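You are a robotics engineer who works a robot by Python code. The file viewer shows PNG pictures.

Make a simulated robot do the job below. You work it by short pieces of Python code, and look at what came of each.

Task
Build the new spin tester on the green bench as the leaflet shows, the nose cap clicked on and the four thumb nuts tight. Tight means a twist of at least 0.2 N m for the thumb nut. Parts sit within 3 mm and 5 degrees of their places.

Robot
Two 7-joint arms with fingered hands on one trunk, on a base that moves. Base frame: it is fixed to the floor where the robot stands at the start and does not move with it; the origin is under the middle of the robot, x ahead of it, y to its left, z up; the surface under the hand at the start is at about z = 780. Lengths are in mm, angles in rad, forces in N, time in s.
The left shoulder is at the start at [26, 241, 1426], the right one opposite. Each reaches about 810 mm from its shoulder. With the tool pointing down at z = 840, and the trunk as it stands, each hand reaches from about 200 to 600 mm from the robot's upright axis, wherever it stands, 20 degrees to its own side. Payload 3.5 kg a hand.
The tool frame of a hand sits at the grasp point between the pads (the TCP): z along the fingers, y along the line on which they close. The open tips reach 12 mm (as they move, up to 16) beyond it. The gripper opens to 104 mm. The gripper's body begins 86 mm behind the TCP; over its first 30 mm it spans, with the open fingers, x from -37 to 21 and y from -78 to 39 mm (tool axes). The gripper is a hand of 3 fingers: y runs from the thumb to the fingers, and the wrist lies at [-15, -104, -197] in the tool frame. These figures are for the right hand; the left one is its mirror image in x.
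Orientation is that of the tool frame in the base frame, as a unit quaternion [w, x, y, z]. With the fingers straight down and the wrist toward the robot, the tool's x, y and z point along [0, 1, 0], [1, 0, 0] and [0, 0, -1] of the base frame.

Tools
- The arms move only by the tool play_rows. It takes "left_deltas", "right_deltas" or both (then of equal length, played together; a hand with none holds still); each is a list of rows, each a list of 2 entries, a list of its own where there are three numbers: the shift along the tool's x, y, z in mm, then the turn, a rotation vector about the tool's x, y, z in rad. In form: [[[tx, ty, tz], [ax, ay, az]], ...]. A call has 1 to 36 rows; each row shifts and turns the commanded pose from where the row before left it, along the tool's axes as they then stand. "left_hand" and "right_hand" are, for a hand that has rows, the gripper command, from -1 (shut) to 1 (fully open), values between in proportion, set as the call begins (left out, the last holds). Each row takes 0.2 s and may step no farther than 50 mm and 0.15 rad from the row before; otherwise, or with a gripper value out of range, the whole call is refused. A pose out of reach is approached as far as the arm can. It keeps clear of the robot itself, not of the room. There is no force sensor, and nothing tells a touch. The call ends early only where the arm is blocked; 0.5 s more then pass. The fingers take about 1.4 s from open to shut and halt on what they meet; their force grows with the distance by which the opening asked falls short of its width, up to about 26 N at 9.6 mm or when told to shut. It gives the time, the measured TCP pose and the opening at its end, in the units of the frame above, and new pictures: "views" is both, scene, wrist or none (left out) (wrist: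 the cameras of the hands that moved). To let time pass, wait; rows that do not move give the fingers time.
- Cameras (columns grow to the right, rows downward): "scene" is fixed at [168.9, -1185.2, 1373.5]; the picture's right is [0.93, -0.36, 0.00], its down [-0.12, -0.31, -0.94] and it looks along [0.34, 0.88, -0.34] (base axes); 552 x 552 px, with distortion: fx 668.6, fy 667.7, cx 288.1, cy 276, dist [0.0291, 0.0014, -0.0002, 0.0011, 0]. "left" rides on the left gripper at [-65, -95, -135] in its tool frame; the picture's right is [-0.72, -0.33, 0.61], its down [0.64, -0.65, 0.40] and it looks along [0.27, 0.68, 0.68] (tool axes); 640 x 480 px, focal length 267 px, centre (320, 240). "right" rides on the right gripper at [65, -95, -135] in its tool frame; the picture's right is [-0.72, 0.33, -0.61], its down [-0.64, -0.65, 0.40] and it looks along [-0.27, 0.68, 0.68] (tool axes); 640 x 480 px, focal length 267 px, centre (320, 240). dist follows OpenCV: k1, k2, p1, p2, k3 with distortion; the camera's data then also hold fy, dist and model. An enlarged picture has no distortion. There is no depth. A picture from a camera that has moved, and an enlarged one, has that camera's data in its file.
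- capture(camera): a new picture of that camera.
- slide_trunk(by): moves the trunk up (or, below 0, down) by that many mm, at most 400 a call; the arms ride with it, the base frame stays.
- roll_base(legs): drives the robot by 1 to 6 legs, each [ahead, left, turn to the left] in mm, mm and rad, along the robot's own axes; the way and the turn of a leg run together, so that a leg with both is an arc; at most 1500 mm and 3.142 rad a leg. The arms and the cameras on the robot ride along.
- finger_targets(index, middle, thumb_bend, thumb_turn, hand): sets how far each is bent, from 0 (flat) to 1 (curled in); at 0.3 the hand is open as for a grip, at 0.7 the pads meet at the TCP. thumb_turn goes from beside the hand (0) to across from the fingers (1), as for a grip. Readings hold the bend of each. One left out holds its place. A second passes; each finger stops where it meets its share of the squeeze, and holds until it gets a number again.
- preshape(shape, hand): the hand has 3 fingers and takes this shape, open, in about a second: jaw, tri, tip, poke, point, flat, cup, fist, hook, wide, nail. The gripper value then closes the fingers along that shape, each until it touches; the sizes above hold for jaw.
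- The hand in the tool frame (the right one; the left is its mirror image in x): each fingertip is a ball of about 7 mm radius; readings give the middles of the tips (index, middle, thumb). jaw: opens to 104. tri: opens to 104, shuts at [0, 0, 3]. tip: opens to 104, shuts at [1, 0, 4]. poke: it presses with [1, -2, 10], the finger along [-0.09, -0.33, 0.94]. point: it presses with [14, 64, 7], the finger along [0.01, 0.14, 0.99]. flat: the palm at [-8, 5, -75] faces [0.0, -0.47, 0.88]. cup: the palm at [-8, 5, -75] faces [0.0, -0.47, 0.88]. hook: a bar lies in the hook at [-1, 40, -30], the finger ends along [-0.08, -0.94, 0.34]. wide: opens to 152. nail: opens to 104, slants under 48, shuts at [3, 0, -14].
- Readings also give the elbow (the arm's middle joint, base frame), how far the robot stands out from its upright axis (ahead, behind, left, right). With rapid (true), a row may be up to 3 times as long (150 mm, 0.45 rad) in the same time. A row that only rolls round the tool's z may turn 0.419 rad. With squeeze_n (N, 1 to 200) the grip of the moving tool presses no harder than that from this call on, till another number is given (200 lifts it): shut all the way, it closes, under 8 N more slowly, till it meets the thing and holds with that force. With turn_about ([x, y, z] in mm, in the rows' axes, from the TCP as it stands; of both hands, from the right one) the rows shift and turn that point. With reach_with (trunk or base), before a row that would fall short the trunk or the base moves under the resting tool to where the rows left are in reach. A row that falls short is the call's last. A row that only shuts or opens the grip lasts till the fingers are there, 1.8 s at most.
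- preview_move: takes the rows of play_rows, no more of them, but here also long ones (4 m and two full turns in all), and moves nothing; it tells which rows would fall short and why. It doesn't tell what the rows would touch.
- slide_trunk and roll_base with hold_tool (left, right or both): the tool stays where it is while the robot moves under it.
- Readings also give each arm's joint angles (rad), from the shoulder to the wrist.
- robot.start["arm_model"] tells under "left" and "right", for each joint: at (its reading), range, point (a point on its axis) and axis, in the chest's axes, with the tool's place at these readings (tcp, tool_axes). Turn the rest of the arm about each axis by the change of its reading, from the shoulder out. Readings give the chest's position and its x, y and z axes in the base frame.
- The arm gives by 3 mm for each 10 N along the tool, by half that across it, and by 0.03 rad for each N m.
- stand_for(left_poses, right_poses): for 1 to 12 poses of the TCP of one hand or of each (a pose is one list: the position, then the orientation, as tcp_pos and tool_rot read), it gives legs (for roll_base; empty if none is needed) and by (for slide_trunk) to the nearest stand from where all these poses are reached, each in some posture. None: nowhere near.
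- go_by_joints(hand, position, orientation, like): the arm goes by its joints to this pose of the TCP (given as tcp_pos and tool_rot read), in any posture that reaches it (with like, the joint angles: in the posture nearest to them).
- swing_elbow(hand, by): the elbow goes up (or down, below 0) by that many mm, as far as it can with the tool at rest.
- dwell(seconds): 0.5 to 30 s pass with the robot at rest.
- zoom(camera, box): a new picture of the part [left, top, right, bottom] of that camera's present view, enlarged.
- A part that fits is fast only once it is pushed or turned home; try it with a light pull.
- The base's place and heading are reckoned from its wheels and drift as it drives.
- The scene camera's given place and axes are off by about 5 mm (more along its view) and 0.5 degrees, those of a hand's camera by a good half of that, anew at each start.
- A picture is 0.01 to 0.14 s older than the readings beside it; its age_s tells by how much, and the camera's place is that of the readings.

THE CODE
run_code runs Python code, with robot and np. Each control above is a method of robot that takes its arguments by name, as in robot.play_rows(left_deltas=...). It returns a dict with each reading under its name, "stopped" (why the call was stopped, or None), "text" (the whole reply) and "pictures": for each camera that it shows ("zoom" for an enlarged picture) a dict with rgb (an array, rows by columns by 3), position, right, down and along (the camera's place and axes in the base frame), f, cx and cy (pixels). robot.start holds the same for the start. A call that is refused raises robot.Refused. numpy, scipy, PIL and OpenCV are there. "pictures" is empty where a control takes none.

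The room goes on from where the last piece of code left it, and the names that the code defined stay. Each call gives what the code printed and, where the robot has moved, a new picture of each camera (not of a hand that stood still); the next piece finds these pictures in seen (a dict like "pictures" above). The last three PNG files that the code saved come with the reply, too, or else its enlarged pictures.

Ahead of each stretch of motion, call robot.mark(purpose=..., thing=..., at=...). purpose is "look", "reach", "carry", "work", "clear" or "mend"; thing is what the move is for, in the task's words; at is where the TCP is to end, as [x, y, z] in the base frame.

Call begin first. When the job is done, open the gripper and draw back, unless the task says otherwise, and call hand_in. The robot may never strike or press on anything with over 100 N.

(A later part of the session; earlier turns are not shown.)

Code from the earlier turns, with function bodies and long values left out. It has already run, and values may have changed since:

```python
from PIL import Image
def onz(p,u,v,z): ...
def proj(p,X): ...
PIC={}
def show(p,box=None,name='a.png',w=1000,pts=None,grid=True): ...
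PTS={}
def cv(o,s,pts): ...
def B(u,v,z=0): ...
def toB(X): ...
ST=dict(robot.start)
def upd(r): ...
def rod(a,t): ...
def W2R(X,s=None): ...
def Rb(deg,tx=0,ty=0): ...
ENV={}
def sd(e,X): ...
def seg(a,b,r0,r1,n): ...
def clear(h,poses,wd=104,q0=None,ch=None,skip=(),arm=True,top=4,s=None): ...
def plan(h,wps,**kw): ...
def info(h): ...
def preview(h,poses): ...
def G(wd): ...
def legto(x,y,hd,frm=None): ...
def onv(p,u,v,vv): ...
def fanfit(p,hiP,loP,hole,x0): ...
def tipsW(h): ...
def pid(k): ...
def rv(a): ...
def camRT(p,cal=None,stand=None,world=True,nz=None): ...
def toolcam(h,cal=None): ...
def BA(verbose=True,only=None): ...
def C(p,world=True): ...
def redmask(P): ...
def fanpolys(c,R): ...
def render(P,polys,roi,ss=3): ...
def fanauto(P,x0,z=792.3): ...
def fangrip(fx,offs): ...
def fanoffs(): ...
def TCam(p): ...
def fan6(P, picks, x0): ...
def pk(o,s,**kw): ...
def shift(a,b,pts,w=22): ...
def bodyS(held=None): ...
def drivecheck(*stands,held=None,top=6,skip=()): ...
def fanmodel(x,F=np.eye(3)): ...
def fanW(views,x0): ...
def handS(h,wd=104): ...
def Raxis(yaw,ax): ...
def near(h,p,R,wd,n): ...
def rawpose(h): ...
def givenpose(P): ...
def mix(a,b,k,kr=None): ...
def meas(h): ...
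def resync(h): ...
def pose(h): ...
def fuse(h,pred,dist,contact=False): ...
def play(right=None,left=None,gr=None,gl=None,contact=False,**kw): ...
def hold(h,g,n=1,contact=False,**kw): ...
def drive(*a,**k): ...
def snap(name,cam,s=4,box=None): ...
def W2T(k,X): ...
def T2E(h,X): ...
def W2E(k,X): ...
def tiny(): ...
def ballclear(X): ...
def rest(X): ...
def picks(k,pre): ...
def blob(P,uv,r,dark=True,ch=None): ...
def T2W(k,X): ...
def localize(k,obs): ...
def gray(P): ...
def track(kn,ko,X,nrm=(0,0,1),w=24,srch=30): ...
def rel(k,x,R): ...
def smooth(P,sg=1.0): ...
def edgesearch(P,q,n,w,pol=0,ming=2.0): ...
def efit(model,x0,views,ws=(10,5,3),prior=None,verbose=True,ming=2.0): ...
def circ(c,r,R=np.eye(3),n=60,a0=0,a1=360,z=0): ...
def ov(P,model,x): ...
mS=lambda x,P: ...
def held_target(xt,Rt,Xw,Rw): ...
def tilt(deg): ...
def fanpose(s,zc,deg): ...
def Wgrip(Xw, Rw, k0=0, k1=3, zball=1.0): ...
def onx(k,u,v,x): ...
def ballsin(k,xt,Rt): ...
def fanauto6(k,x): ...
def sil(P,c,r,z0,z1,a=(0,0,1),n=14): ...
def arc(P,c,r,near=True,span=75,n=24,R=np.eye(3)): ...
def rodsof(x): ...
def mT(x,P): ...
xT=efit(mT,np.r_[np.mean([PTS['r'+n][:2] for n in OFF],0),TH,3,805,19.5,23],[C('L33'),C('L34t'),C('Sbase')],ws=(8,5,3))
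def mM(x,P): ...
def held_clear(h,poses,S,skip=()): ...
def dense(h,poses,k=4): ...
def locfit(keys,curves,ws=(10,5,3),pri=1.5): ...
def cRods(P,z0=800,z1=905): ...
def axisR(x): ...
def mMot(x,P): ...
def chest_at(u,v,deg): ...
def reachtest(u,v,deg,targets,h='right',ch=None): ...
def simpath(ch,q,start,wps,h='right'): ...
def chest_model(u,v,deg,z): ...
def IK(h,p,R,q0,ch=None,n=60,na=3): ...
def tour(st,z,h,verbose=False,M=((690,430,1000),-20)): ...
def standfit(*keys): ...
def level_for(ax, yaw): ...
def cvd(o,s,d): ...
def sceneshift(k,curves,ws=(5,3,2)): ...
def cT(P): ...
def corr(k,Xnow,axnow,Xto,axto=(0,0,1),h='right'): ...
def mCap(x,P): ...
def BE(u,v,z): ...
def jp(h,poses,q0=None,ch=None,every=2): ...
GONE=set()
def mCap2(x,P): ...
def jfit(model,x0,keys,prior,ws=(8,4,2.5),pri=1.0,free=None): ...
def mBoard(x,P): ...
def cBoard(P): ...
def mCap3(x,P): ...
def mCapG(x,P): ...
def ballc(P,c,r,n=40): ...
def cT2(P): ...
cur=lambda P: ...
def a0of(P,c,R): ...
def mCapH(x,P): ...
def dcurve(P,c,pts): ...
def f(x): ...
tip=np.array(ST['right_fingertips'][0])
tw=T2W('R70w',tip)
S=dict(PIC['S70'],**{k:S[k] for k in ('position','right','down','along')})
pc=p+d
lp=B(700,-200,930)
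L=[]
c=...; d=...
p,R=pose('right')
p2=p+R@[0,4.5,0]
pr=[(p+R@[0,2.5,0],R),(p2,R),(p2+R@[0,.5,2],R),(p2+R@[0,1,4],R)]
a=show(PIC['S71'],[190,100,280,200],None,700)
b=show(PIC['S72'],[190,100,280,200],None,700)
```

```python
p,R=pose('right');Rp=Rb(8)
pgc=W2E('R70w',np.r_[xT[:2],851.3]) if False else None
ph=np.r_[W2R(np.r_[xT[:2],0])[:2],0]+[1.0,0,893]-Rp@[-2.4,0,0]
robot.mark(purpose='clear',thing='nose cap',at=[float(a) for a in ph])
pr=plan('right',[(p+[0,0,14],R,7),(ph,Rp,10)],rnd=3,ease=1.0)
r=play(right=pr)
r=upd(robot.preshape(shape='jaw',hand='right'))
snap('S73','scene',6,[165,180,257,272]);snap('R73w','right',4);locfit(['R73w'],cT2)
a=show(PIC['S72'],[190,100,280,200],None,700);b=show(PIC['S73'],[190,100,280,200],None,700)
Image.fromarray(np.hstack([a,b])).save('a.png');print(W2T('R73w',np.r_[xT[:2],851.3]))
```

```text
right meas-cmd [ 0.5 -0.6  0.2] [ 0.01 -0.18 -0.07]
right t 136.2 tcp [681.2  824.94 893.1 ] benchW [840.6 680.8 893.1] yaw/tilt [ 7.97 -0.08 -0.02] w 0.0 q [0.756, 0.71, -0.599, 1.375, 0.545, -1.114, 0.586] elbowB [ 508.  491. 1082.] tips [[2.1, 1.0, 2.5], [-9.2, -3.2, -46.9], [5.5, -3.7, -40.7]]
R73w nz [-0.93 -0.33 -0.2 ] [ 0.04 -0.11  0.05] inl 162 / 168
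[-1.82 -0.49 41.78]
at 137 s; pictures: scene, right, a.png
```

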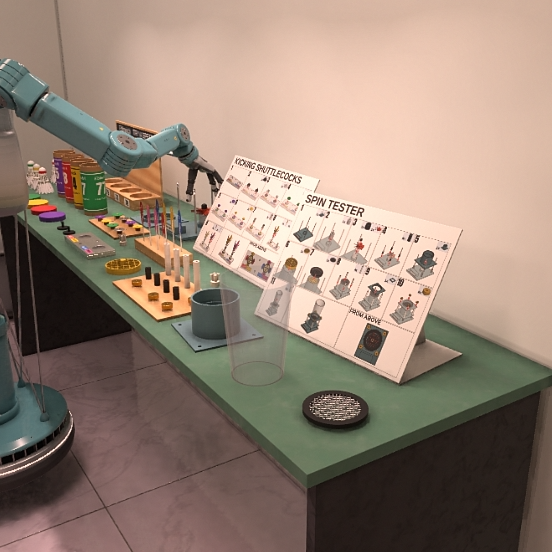

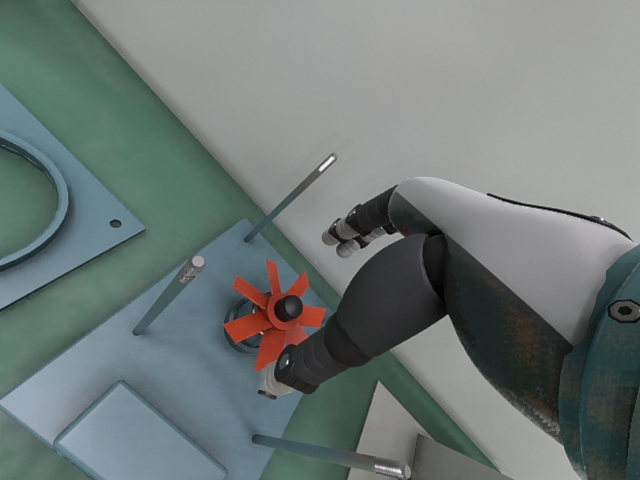

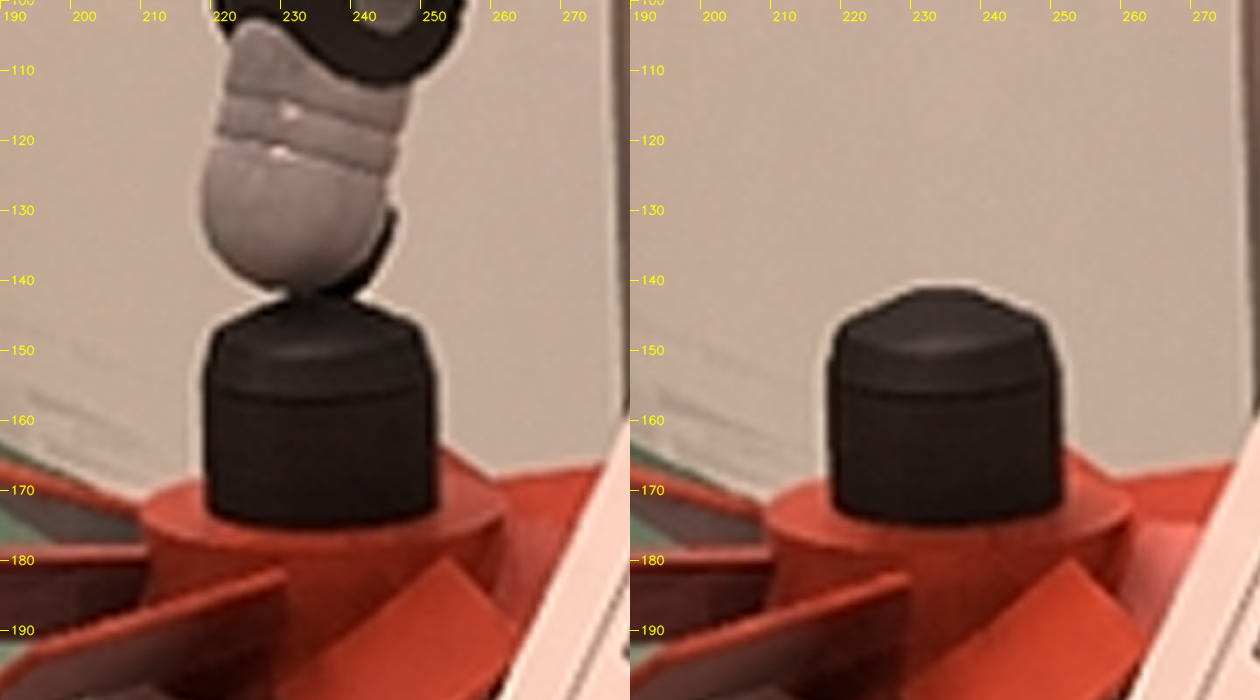

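```python
p,R=pose('right');pg=p+R@[0.4,-0.2,27.6]
robot.mark(purpose='work',thing='nose cap',at=[float(a) for a in pg])
r=play(right=plan('right',[(pg,R)],v=7),gr=G(28))
r=hold('right',G(11),1,contact=True,squeeze_n=6)
snap('S74','scene',6,[165,180,257,272])
r=play(right=[(pg+[0,0,2],R),(pg+[0,0,4.5],R)],contact=True)
snap('S75','scene',6,[165,180,257,272])
a=show(PIC['S74'],[180,110,290,280],None,900);b=show(PIC['S75'],[180,110,290,280],None,900)
Image.fromarray(np.hstack([a,b])).save('a.png')
```

```text
right meas-cmd [0.2 0.8 0.3] [ 0.07 -0.04 -0.05]
right t 139.0 tcp [680.98 825.54 865.62] benchW [840.5 681.5 865.6] yaw/tilt [ 7.95 -0.1  -0.  ] w 27.4 q [0.731, 0.677, -0.609, 1.307, 0.517, -1.044, 0.583] elbowB [ 504.  495. 1071.] tips [[6.1, 15.9, 3.4], [-11.3, 19.9, 3.3], [0.7, -15.5, 1.2]]
right meas-cmd [0.1 0.3 0.3] [ 0.04 -0.03 -0.04]
right t 140.2 tcp [680.98 825.54 865.62] benchW [840.5 681.5 865.6] yaw/tilt [ 7.95 -0.1  -0.  ] w 14.3 q [0.731, 0.679, -0.609, 1.309, 0.517, -1.044, 0.583] elbowB [ 504.  495. 1071.] tips [[6.0, 12.3, 3.7], [-11.7, 14.1, 4.2], [0.3, -13.9, 1.2]]
right meas-cmd [ 0.4  0.1 -1.5] [ 0.06 -0.06 -0.04]
right t 141.0 tcp [680.91 825.25 870.  ] benchW [840.4 681.2 870. ] yaw/tilt [ 7.97 -0.08 -0.02] w 13.5 q [0.733, 0.682, -0.606, 1.319, 0.52, -1.054, 0.585] elbowB [ 502.  496. 1072.] tips [[5.6, 10.9, 3.1], [-12.1, 12.5, 3.6], [0.4, -12.8, 1.8]]
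at 141 s; pictures: scene, right, a.png
```

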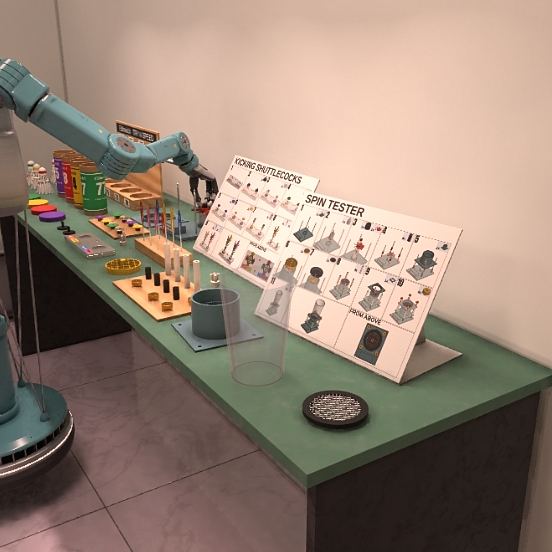

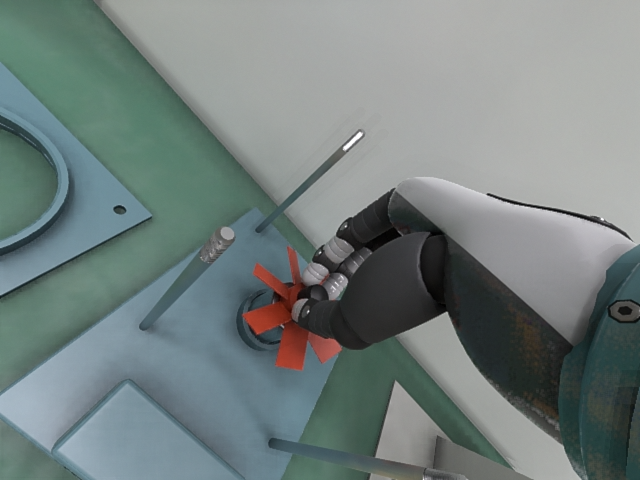

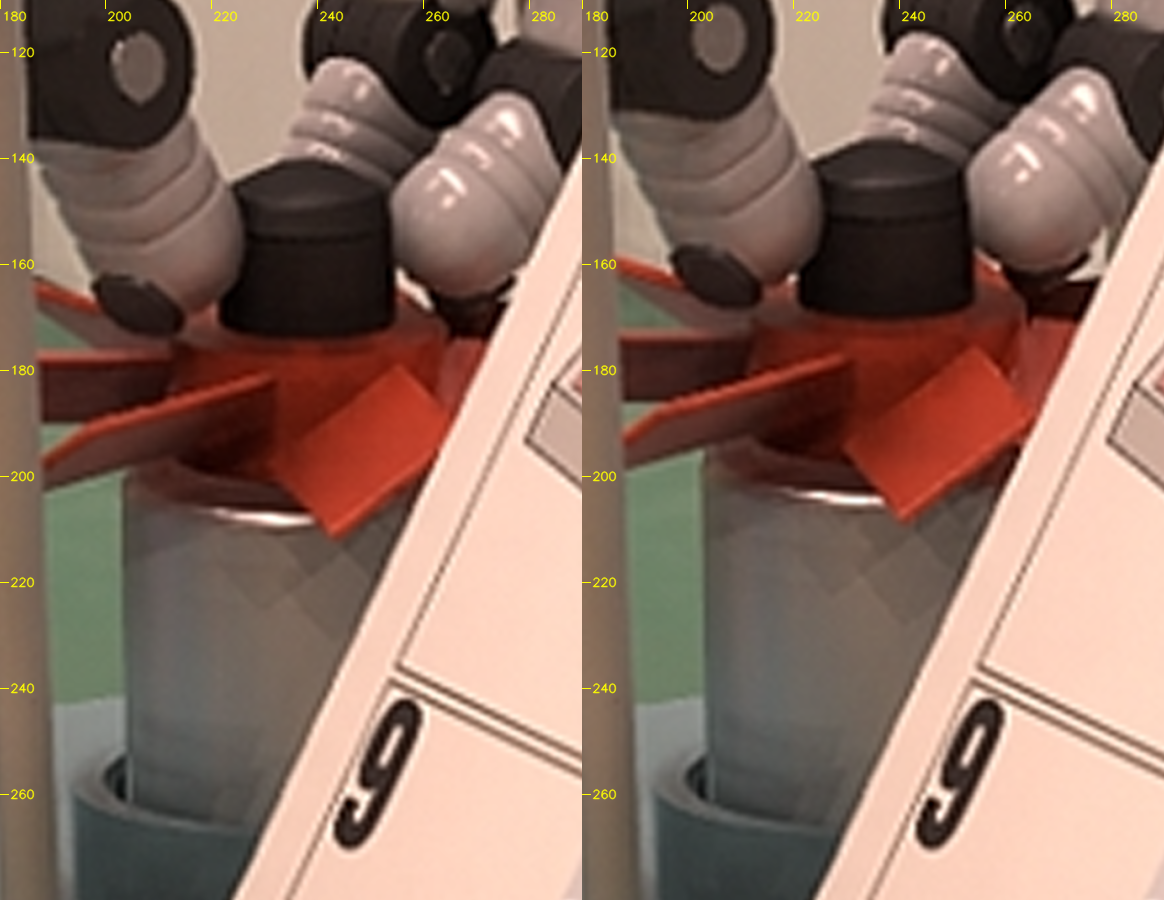

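```python
snap('Sw','scene',4,[414,330,552,552])
S=C('Sw')
ln=lambda u,z,v0,v1,n=40: np.array([B(u,v,z) for v in np.linspace(v0,v1,n)])
show(PIC['Sw'],name='a.png',w=1000,pts=[proj(S,ln(954,0,-900,200,110)),proj(S,ln(950,780.3,-544,0,30))])
snap('R75w','right',4);locfit(['R75w'],cT2);P=C('R75w')
show(PIC['R75w'],[200,0,2000,1920],name='b.png',w=1300,pts=[proj(P,ln(950,780.3,400,1200,60))])
```

```text
a.png origin 0 0 scale 0.9058
R75w nz [-0.82  0.41 -1.92] [ 0.02 -0.1   0.05] inl 171 / 178
b.png origin 200 0 scale 0.6771
at 141 s; pictures: a.png, b.png
```

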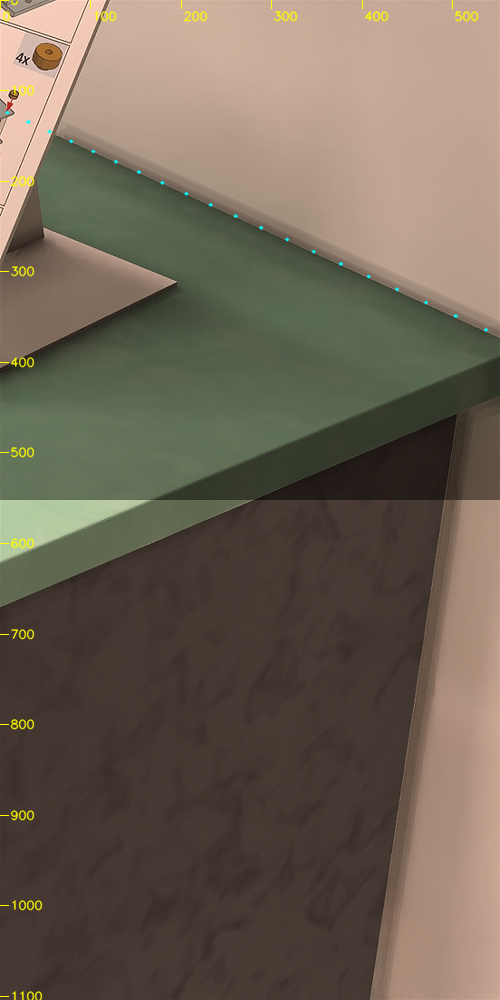

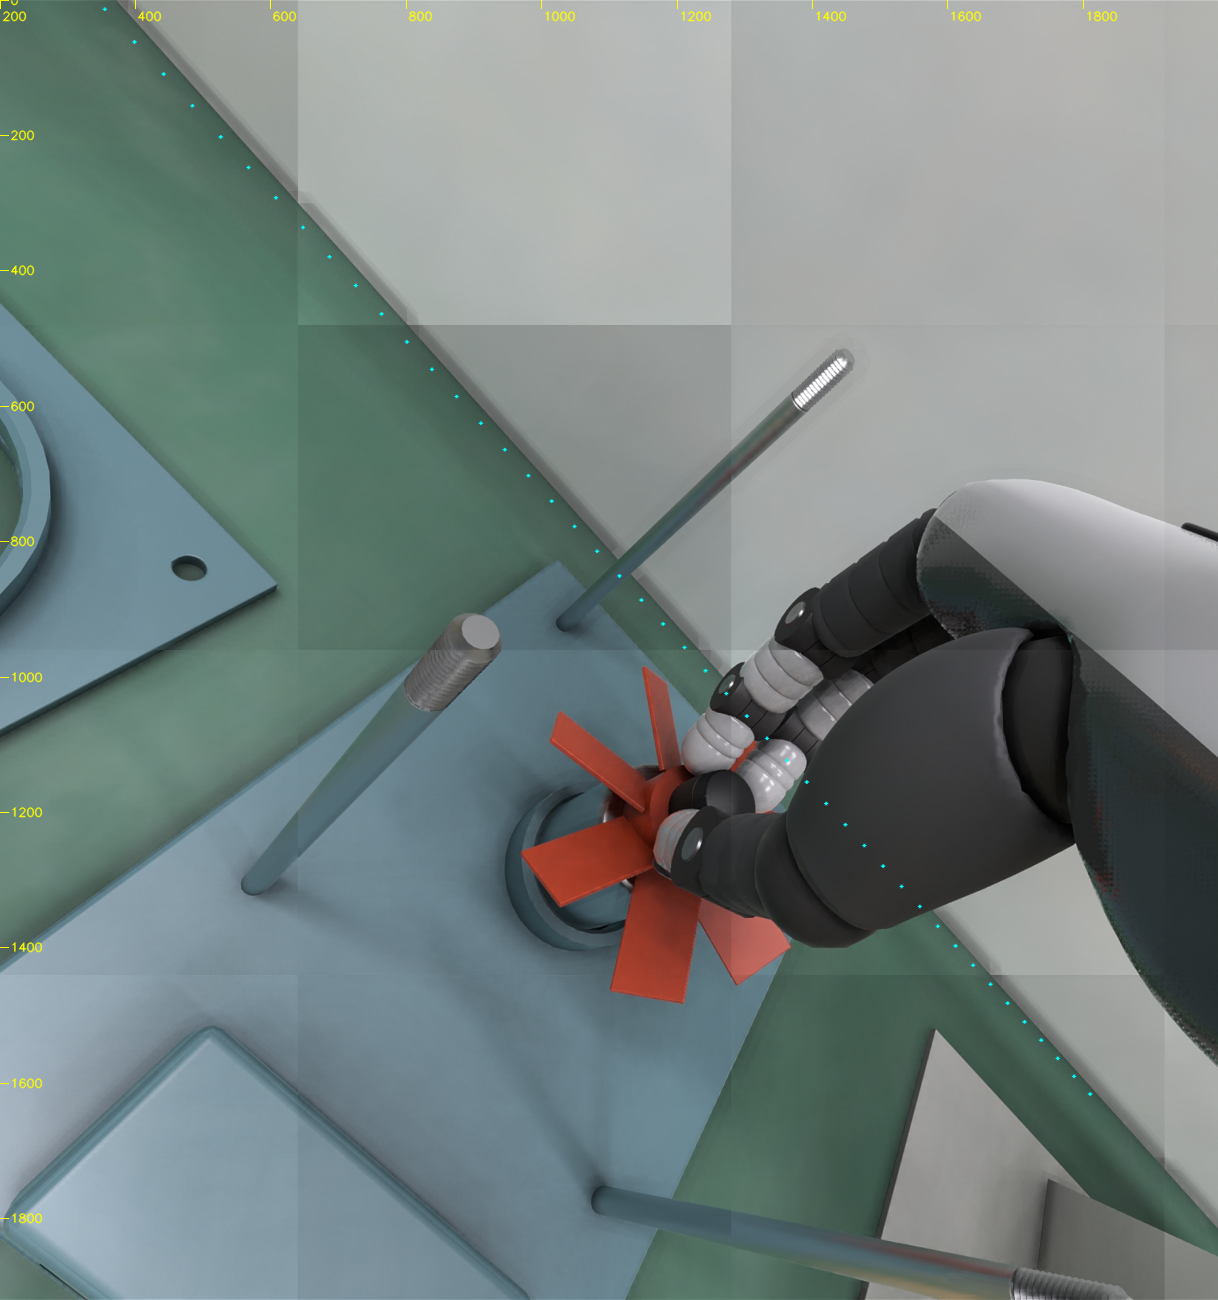

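```python
L=[]
for k,P_ in PIC.items():
    c=C(k);n=0
    for v in (-700,-900,-1100,-1400,-1700,2200,2600,3000):
        X=B(990,v,0);q=proj(c,X);d=(X-c['position'])@c['along']
        if d>0 and 0<q[0]<P_['rgb'].shape[1] and 0<q[1]<P_['rgb'].shape[0]:
            # not hidden by the table
            t=(780-c['position'][2])/(X[2]-c['position'][2]);Y=toB(c['position']+t*(X-c['position']))
            if not(376<Y[0]<962 and -544<Y[1]<1865):n+=1
    if n:L.append((k,n,P_['rgb'].shape,toB(c['position']).round().tolist()))
for l in L:print(l)
```

```text
('S0', 3, (2760, 3312, 3), [-95.0, -1197.0, 1371.0])
('R1', 2, (1440, 1920, 3), [365.0, -150.0, 1174.0])
('R2', 2, (1440, 1280, 3), [499.0, -444.0, 1154.0])
('R3', 1, (960, 640, 3), [680.0, -438.0, 956.0])
('R6', 3, (960, 640, 3), [498.0, -433.0, 1162.0])
('R11w', 2, (960, 640, 3), [494.0, -437.0, 1163.0])
('R18w', 1, (1440, 1280, 3), [535.0, -446.0, 953.0])
('R22', 1, (960, 640, 3), [547.0, -430.0, 940.0])
('R23', 1, (960, 640, 3), [547.0, -430.0, 940.0])
at 141 s; pictures: none, as the robot has not moved
```

```python
for k,nm in (('R2','a.png'),('R1','b.png'),('S0','c.png')):
    c=C(k);show(PIC[k],name=nm,w=1200,pts=[proj(c,ln(u,0,-2000,-600,30)) for u in (960,1060)]+[proj(c,ln(962,780.3,-544,1800,40))])
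```

```text
a.png origin 0 0 scale 0.8333
b.png origin 0 0 scale 0.625
c.png origin 0 0 scale 0.3623
at 141 s; pictures: a.png, b.png, c.png
```

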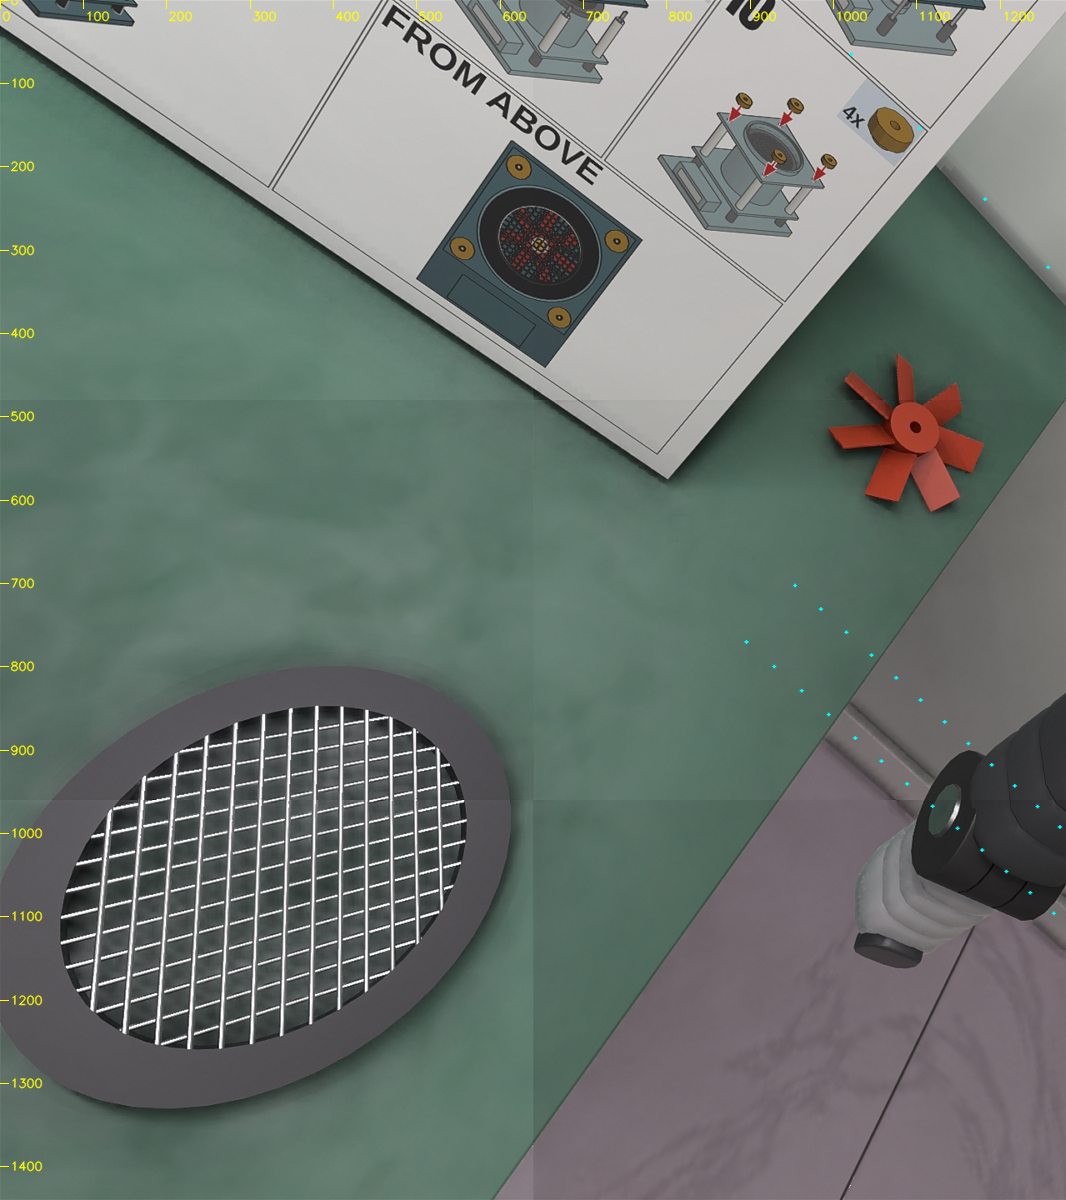

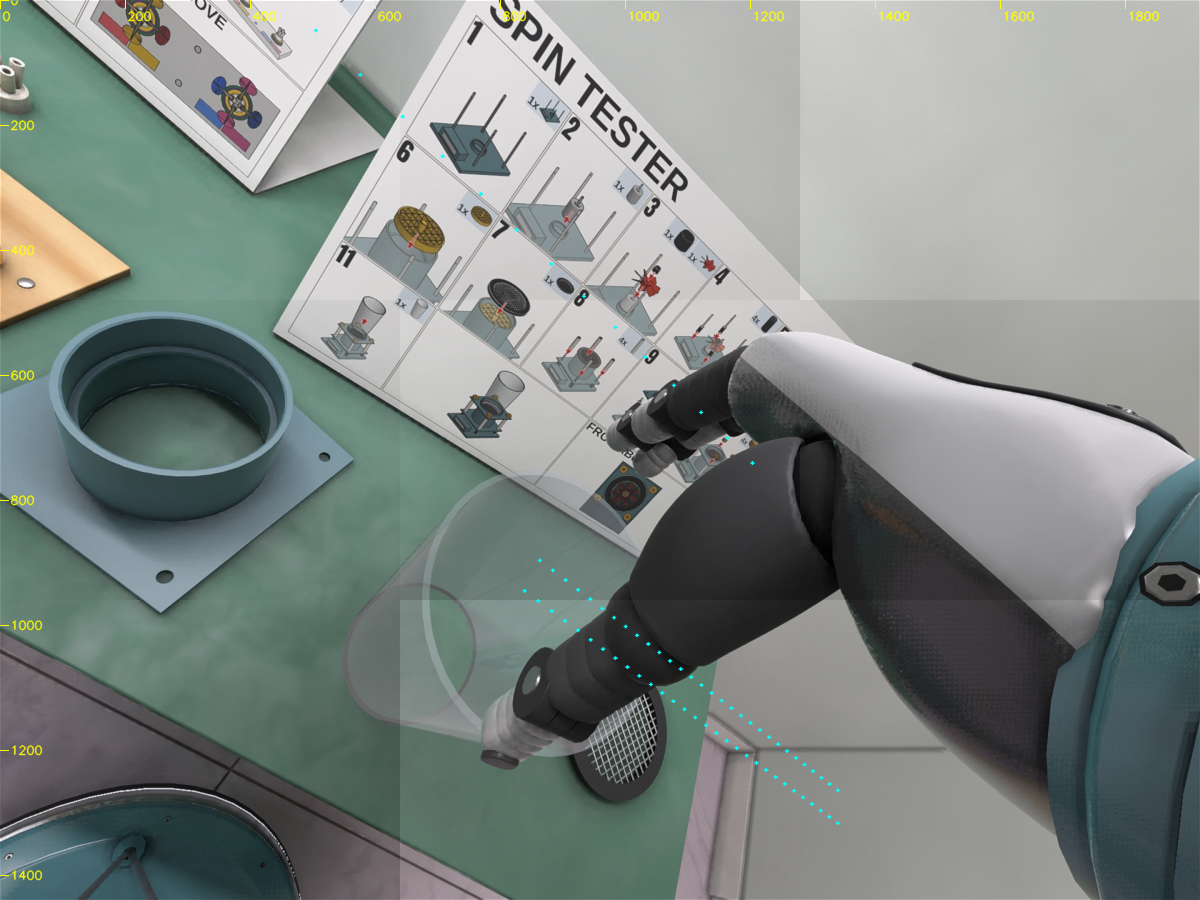

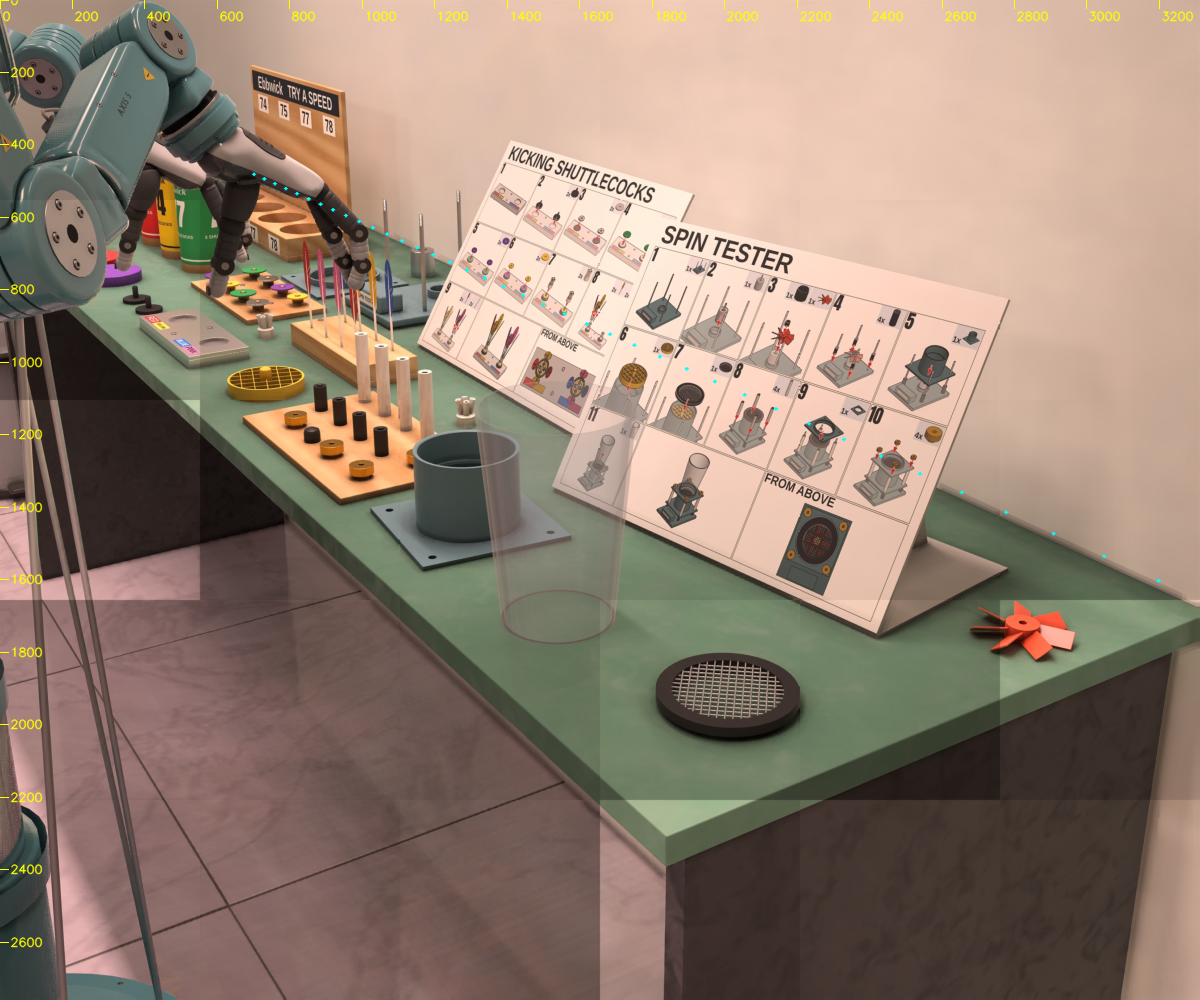

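```python
P=C('R75w')
e=cv((200,0),0.6771,[(200,92),(400,313),(600,535),(700,648),(1000,984),(1150,1153)])
xe=efit(lambda x,P:[np.array([B(x[0]+x[1]*(v-700),v,780.3) for v in np.r_[np.linspace(790,1100,25)]]),np.array([B(x[0]+x[1]*(v-700),v,780.3) for v in np.linspace(430,560,15)])],[962,0.008],[P],ws=(15,8,4))
print([toB(onz(P,q,780.3)).round(1) for q in e])
S=C('S65')
def knuck(k,wd):
    S_,N_=handS('right',wd);S_=S_[[i for i,n in enumerate(N_) if n=='finger']];return [ballc(S,T2W(k,s[:3]),s[3],24) for s in S_]
snap('S75b','scene',6,[165,120,257,212]);S=C('S75b')
show(PIC['S75b'],[100,200,420,552],'a.png',1000,pts=[proj(S,c) for c in knuck('R75w',13)])
S=C('S65');show(PIC['S65'],[60,0,380,340],'b.png',1000,pts=[proj(S,c) for c in knuck('R65',32)])
```

```text
fit [958.22   0.02] inliers 13 of 40 rms 0.65
Traceback (most recent call last):
  File "code135", line 5, in <module>
    print([toB(onz(P,q,780.3)).round(1) for q in e])
               ~~~^^^^^^^^^^^
TypeError: onz() missing 1 required positional argument: 'z'
at 141 s; pictures: none, as the robot has not moved
```

```python
print([toB(onz(P,q[0],q[1],780.3)).round(1) for q in e])
def knuck(k,wd):
    S_,N_=handS('right',wd);S_=S_[[i for i,n in enumerate(N_) if n=='finger']];return [ballc(S,T2W(k,s[:3]),s[3],24) for s in S_]
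snap('S75b','scene',6,[165,140,257,232]);S=C('S75b')
show(PIC['S75b'],[100,150,420,480],'a.png',1000,pts=[proj(S,c) for c in knuck('R75w',13)])
S=C('S65');show(PIC['S65'],[60,0,380,340],'b.png',1000,pts=[proj(S,c) for c in knuck('R65',32)])
```

```text
[array([957.7, 975.3, 780.3]), array([957.9, 872.8, 780.3]), array([957.7, 756.9, 780.3]), array([956.7, 692.8, 780.3]), array([954.9, 474.8, 780.3]), array([953.3, 347.9, 780.3])]
a.png origin 100 150 scale 3.0303
b.png origin 60 0 scale 2.9412
at 141 s; pictures: a.png, b.png
```

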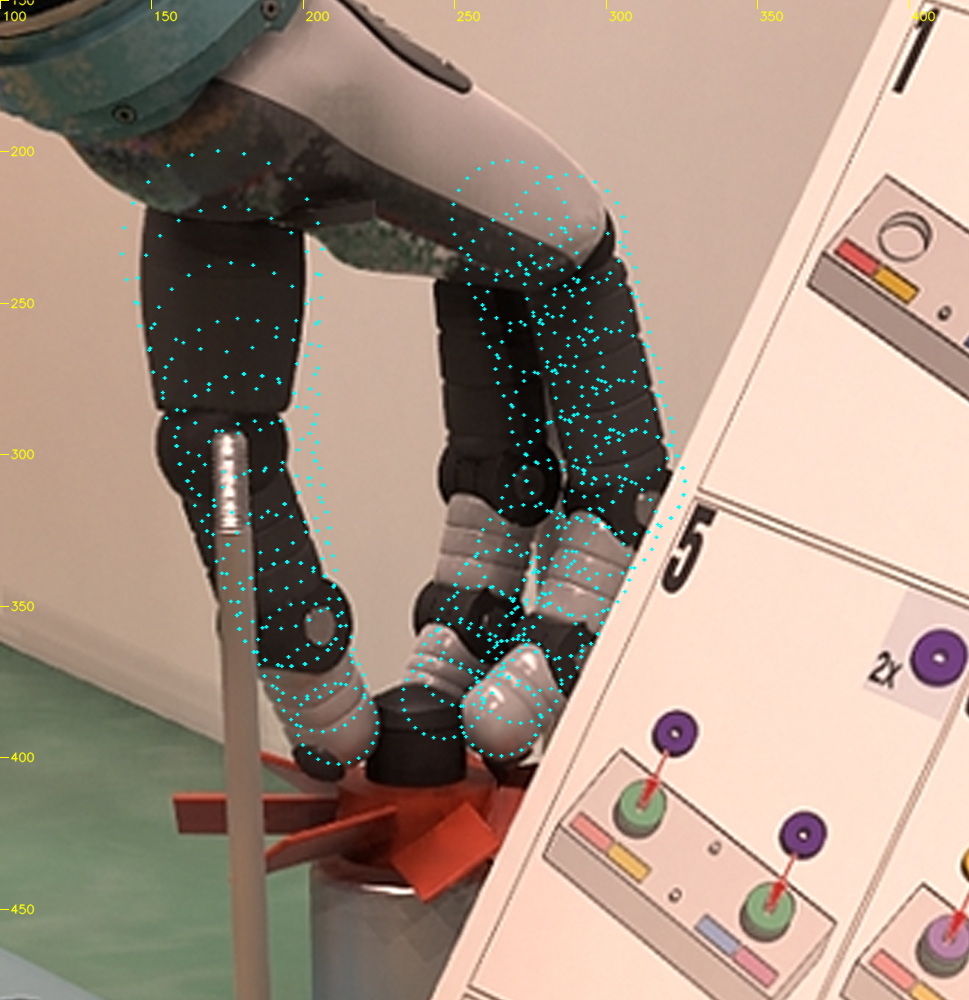

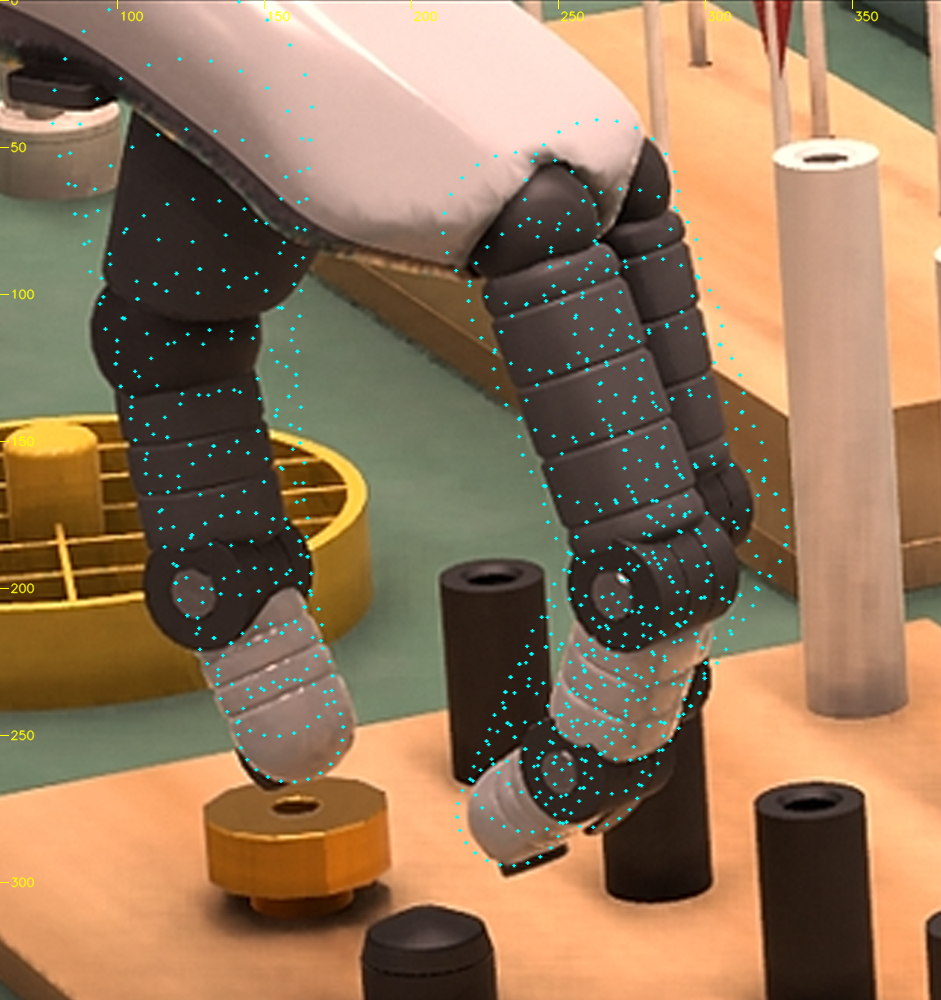

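```python
ENV['wall']=('b',np.array([1007.,600,1200]),np.array([50.,2000,1200]),np.eye(3))
ENV['table']=('b',np.array([666.5,660,765.5]),np.array([290.5,1205,15]),np.eye(3))
GONE.add('cap');ENV['cap']=('c',toB(np.r_[xT[:2],0])[:2],9,850,868.5)
for k in ('nutA','nutB','nutC','nutD'):ENV[k]=('c',toB(PTS[k])[:2],13,787,802)
def _handS(h,wd=104):
    k=np.clip(wd/104,0,1.5);y=wd/2+7;S=[];N=[]
    for x,dy in ((6,-8),(-11,-1)):
        pip=np.array([0,42+18*k+dy*(1-min(k,1)),-32-8*k]);dip=np.array([0,22+38*k+dy*.4*(1-min(k,1)),-10-4*k])
        o=np.array([x,0,0]);S+=[seg(o+[0,32+dy*.6,-79],o+pip,10,9,6),seg(o+pip,o+dip,9,8,4),seg(o+dip,o+[0,y,4],8,7.5,4)]
    S+=[seg([0,-34,-83],[0,-31-12*k,-49],16,12,5),seg([0,-31-12*k,-49],[0,-20-35*k,-18],12,9.5,5),seg([0,-20-35*k,-18],[0,-y-1.5,3],9,8.4,4)]
    N+=['finger']*sum(len(s) for s in S)
    for nm,s in (('palm',seg([-5,15,-92],[-8,-30,-118],18,29,5)),('palm',seg([-8,-63,-133],[-15,-104,-197],36,50,5)),('cam',seg([30,-85,-140],[65,-95,-135],18,22,3))): S.append(s);N+=[nm]*len(s)
    S=np.vstack(S)
    if h=='left':S[:,0]*=-1
    return S,N
rd=rodsof(xT)
for k in ('BL','BR','FL','FR'):
    for yaw in (-35,-20,8):
        R_=Rb(yaw);c=W2R(rd[k])-R_@[-2.4,-1,0]
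        poses=plan('right',[(np.r_[c[:2],975],R_),(np.r_[c[:2],868],R_)])
        print(k,yaw,end=' ');clear('right',poses[-4:],26,skip=('rod'+k,),top=3)
```

```text
BL -35 right clear: [('wall', 9, 'finger', 0), ('fan', 36, 'finger', 3), ('rodFL', 61, 'palm', 3)] ('ikerr 3.1', 'q', [1.29, 0.07, -0.65, 0.1, 0.01, -0.98, 1.25], 'elbow', [555.0, 705.0, 1167.0])
BL -20 right clear: [('wall', 6, 'finger', 0), ('fan', 32, 'finger', 3), ('rodFL', 53, 'palm', 3)] ('ikerr 0.0', 'q', [1.09, 0.26, -0.66, 0.61, 0.14, -1.08, 1.01], 'elbow', [550.0, 641.0, 1113.0])
BL 8 right clear: [('wall', 0, 'finger', 0), ('fan', 24, 'finger', 3), ('cap', 50, 'finger', 3)] ('ikerr 0.0', 'q', [1.03, 0.4, -0.67, 0.76, 0.5, -0.91, 0.43], 'elbow', [547.0, 596.0, 1103.0])
BR -35 right clear: [('wall', 10, 'finger', 0), ('fan', 18, 'finger', 3), ('cap', 42, 'finger', 3)] ('ikerr 0.0', 'q', [0.99, 0.46, -0.57, 0.77, 0.14, -1.2, 1.12], 'elbow', [544.0, 575.0, 1100.0])
BR -20 right clear: [('wall', 7, 'finger', 0), ('fan', 19, 'finger', 3), ('cap', 44, 'finger', 3)] ('ikerr 0.0', 'q', [0.92, 0.55, -0.58, 0.9, 0.29, -1.09, 0.87], 'elbow', [535.0, 546.0, 1093.0])
BR 8 right clear: [('wall', 1, 'finger', 0), ('fan', 25, 'finger', 3), ('leafK', 47, 'palm', 3)] ('ikerr 0.0', 'q', [0.9, 0.65, -0.59, 0.89, 0.7, -0.88, 0.25], 'elbow', [531.0, 516.0, 1100.0])
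FL -35 right clear: [('fan', 17, 'finger', 3), ('cap', 33, 'finger', 3), ('shaft', 42, 'finger', 3)] ('ikerr 0.0', 'q', [0.75, 0.39, -0.66, 1.39, 0.02, -1.65, 1.41], 'elbow', [500.0, 580.0, 1042.0])
FL -20 right clear: [('fan', 17, 'finger', 3), ('cap', 35, 'finger', 3), ('display', 42, 'finger', 3)] ('ikerr 0.1', 'q', [0.71, 0.49, -0.67, 1.49, 0.12, -1.51, 1.23], 'elbow', [496.0, 550.0, 1043.0])
FL 8 right clear: [('fan', 21, 'finger', 3), ('display', 39, 'finger', 3), ('cap', 47, 'finger', 3)] ('ikerr 0.0', 'q', [0.66, 0.63, -0.66, 1.57, 0.37, -1.22, 0.8], 'elbow', [490.0, 506.0, 1053.0])
FR -35 right clear: [('fan', 28, 'finger', 3), ('display', 38, 'finger', 3), ('motor', 55, 'finger', 3)] ('ikerr 0.0', 'q', [0.58, 0.69, -0.54, 1.58, 0.18, -1.56, 1.36], 'elbow', [477.0, 482.0, 1052.0])
FR -20 right clear: [('fan', 23, 'finger', 3), ('display', 38, 'finger', 3), ('motor', 50, 'finger', 3)] ('ikerr 0.0', 'q', [0.52, 0.77, -0.52, 1.64, 0.28, -1.38, 1.16], 'elbow', [467.0, 457.0, 1059.0])
FR 8 right clear: [('fan', 17, 'finger', 3), ('display', 39, 'finger', 3), ('cap', 40, 'finger', 3)] ('ikerr 0.0', 'q', [0.46, 0.92, -0.51, 1.64, 0.57, -1.04, 0.69], 'elbow', [458.0, 420.0, 1082.0])
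at 141 s; pictures: none, as the robot has not moved
```

```python
p,R=pose('right')
robot.mark(purpose='work',thing='nose cap',at=[float(a) for a in p-[0,0,5]])
r=play(right=[(p-[0,0,2.5],R),(p-[0,0,5],R)])
p,R=pose('right')
OFFB=np.array([-1.5,1.3,-0.2]);OFFT=np.array([0.9,0.0,0.0])
SPT=np.array([-2.3,-0.8,0])
def pickpose(k,yaw,depth=7.5):
    R_=Rb(yaw);return W2R(PTS[k])+OFFB-R_@SPT+[0,0,3.5-depth],R_
pg,Rg=pickpose('b1',-65)
pr=[(p,R)]+plan('right',[(p+[0,0,30],R,15),(np.r_[p[:2],975],Rb(0)),(BE(700,470,1000),Rb(-30)),(BE(560,370,965),Rb(-55)),(pg+[-4,0,95],Rg),(pg+[0,0,24],Rg,20)],v=42)
jp('right',pr);clear('right',pr[3:],30);clear('right',[(pg,Rg)],28,q0=jp('right',pr)[-1],skip=('b1',));preview('right',pr);print(len(pr))
```

```text
right meas-cmd [0.4 0.  0.2] [ 0.16 -0.07 -0.08]
right t 142.5 tcp [681.04 825.26 865.05] benchW [840.5 681.2 865. ] yaw/tilt [ 7.94 -0.11  0.02] w 13.6 q [0.73, 0.679, -0.607, 1.307, 0.518, -1.04, 0.581] elbowB [ 504.  497. 1071.] tips [[5.6, 10.9, 3.1], [-12.1, 12.5, 3.6], [0.3, -15.3, 2.0]]
err 0.1 margin [0.36 0.75 1.7  0.14 2.15 0.33 1.67] maxstep [0.41 0.16 0.43 0.13 0.09 0.13 0.15] travel 9.3
right clear: [('b1', 14, 'finger', 19), ('w2', 21, 'finger', 19), ('cap', 23, 'finger', 0), ('b2', 23, 'finger', 19)] ('ikerr 0.1', 'q', [-0.69, 0.35, 0.71, 2.15, 0.1, -1.37, 1.21], 'elbow', [163.0, 421.0, 1043.0])
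err 0.1 margin [0.36 0.75 1.7  0.14 2.15 0.33 1.67] maxstep [0.41 0.16 0.43 0.13 0.09 0.13 0.15] travel 9.3
right clear: [('b2', 11, 'finger', 0), ('table', 22, 'finger', 0), ('w2', 22, 'finger', 0), ('w1', 25, 'finger', 0)] ('ikerr 0.0', 'q', [-0.67, 0.33, 0.67, 2.08, 0.06, -1.31, 1.23], 'elbow', [164.0, 427.0, 1037.0])
every row is in reach
23
at 143 s; pictures: scene, right, 706_zoom.png
```

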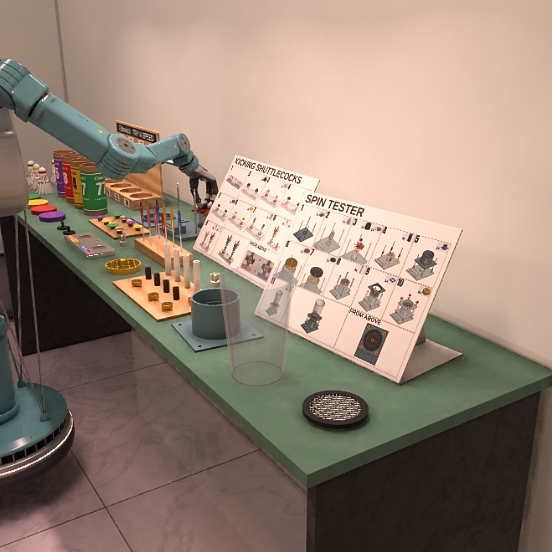

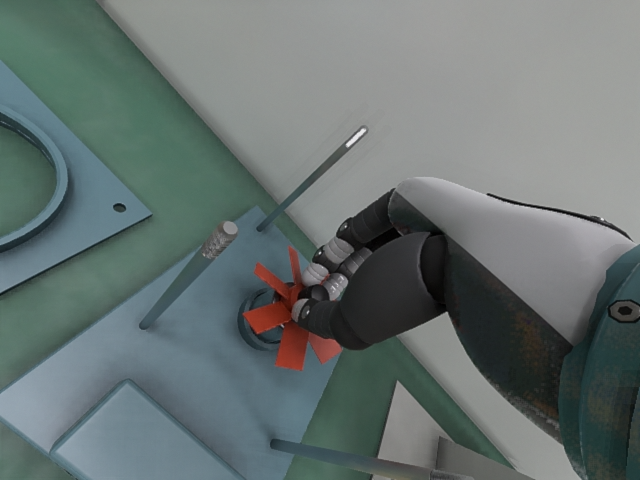

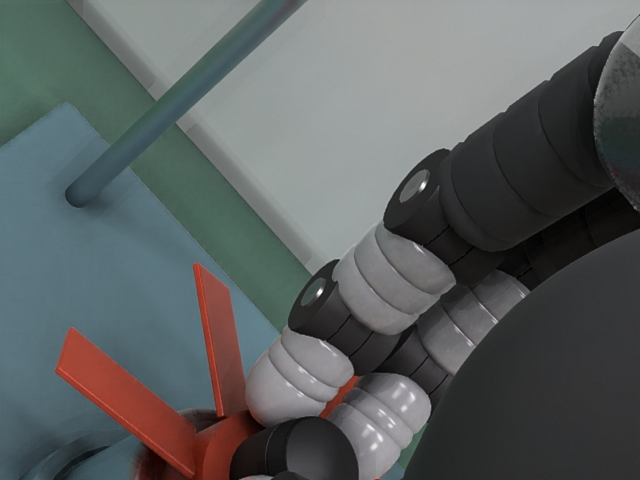

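```python
robot.mark(purpose='reach',thing='short black spacer',at=[float(a) for a in pg])
r=play(right=pr,gr=G(28))
def lookboard(name,k):
    snap(name,'right',4);locfit([name],cBoard,ws=(14,7,3));t=W2T(name,PTS[k]);print(k,'top in tool',t.round(2),'offset',(W2E(name,PTS[k])-W2R(PTS[k])).round(2));return t
t=lookboard('R76','b1');P=C('R76')
snap('S76','scene',6,[165,180,257,272])
show(PIC['R76'],[500,500,1700,1600],'a.png',1000,pts=[proj(P,c) for c in cBoard(P)])
a=show(PIC['S73'],[150,100,300,300],None,700);b=show(PIC['S76'],[150,100,300,300],None,700)
Image.fromarray(np.hstack([a,b])).save('b.png')
```

```text
right meas-cmd [ 0.7 -2.5  0.2] [-0.21  0.32  0.43]
right t 148.8 tcp [420.39 410.67 837.77] benchW [502.  327.4 837.8] yaw/tilt [-64.65   0.02  -0.31] w 28.8 q [-0.761, 0.431, 0.681, 2.145, 0.136, -1.36, 1.306] elbowB [ 167.  401. 1060.] tips [[5.8, 21.0, 3.9], [-11.4, 21.5, 3.8], [0.5, -21.8, 2.6]]
R76 nz [ 1.72 -0.74 -0.08] [-0.18  0.04  0.15] inl 132 / 150
b1 top in tool [-1.78 -2.82 20.2 ] offset [-1.89  1.24 -0.27]
a.png origin 500 500 scale 0.8333
at 149 s; pictures: scene, right, a.png, b.png
```

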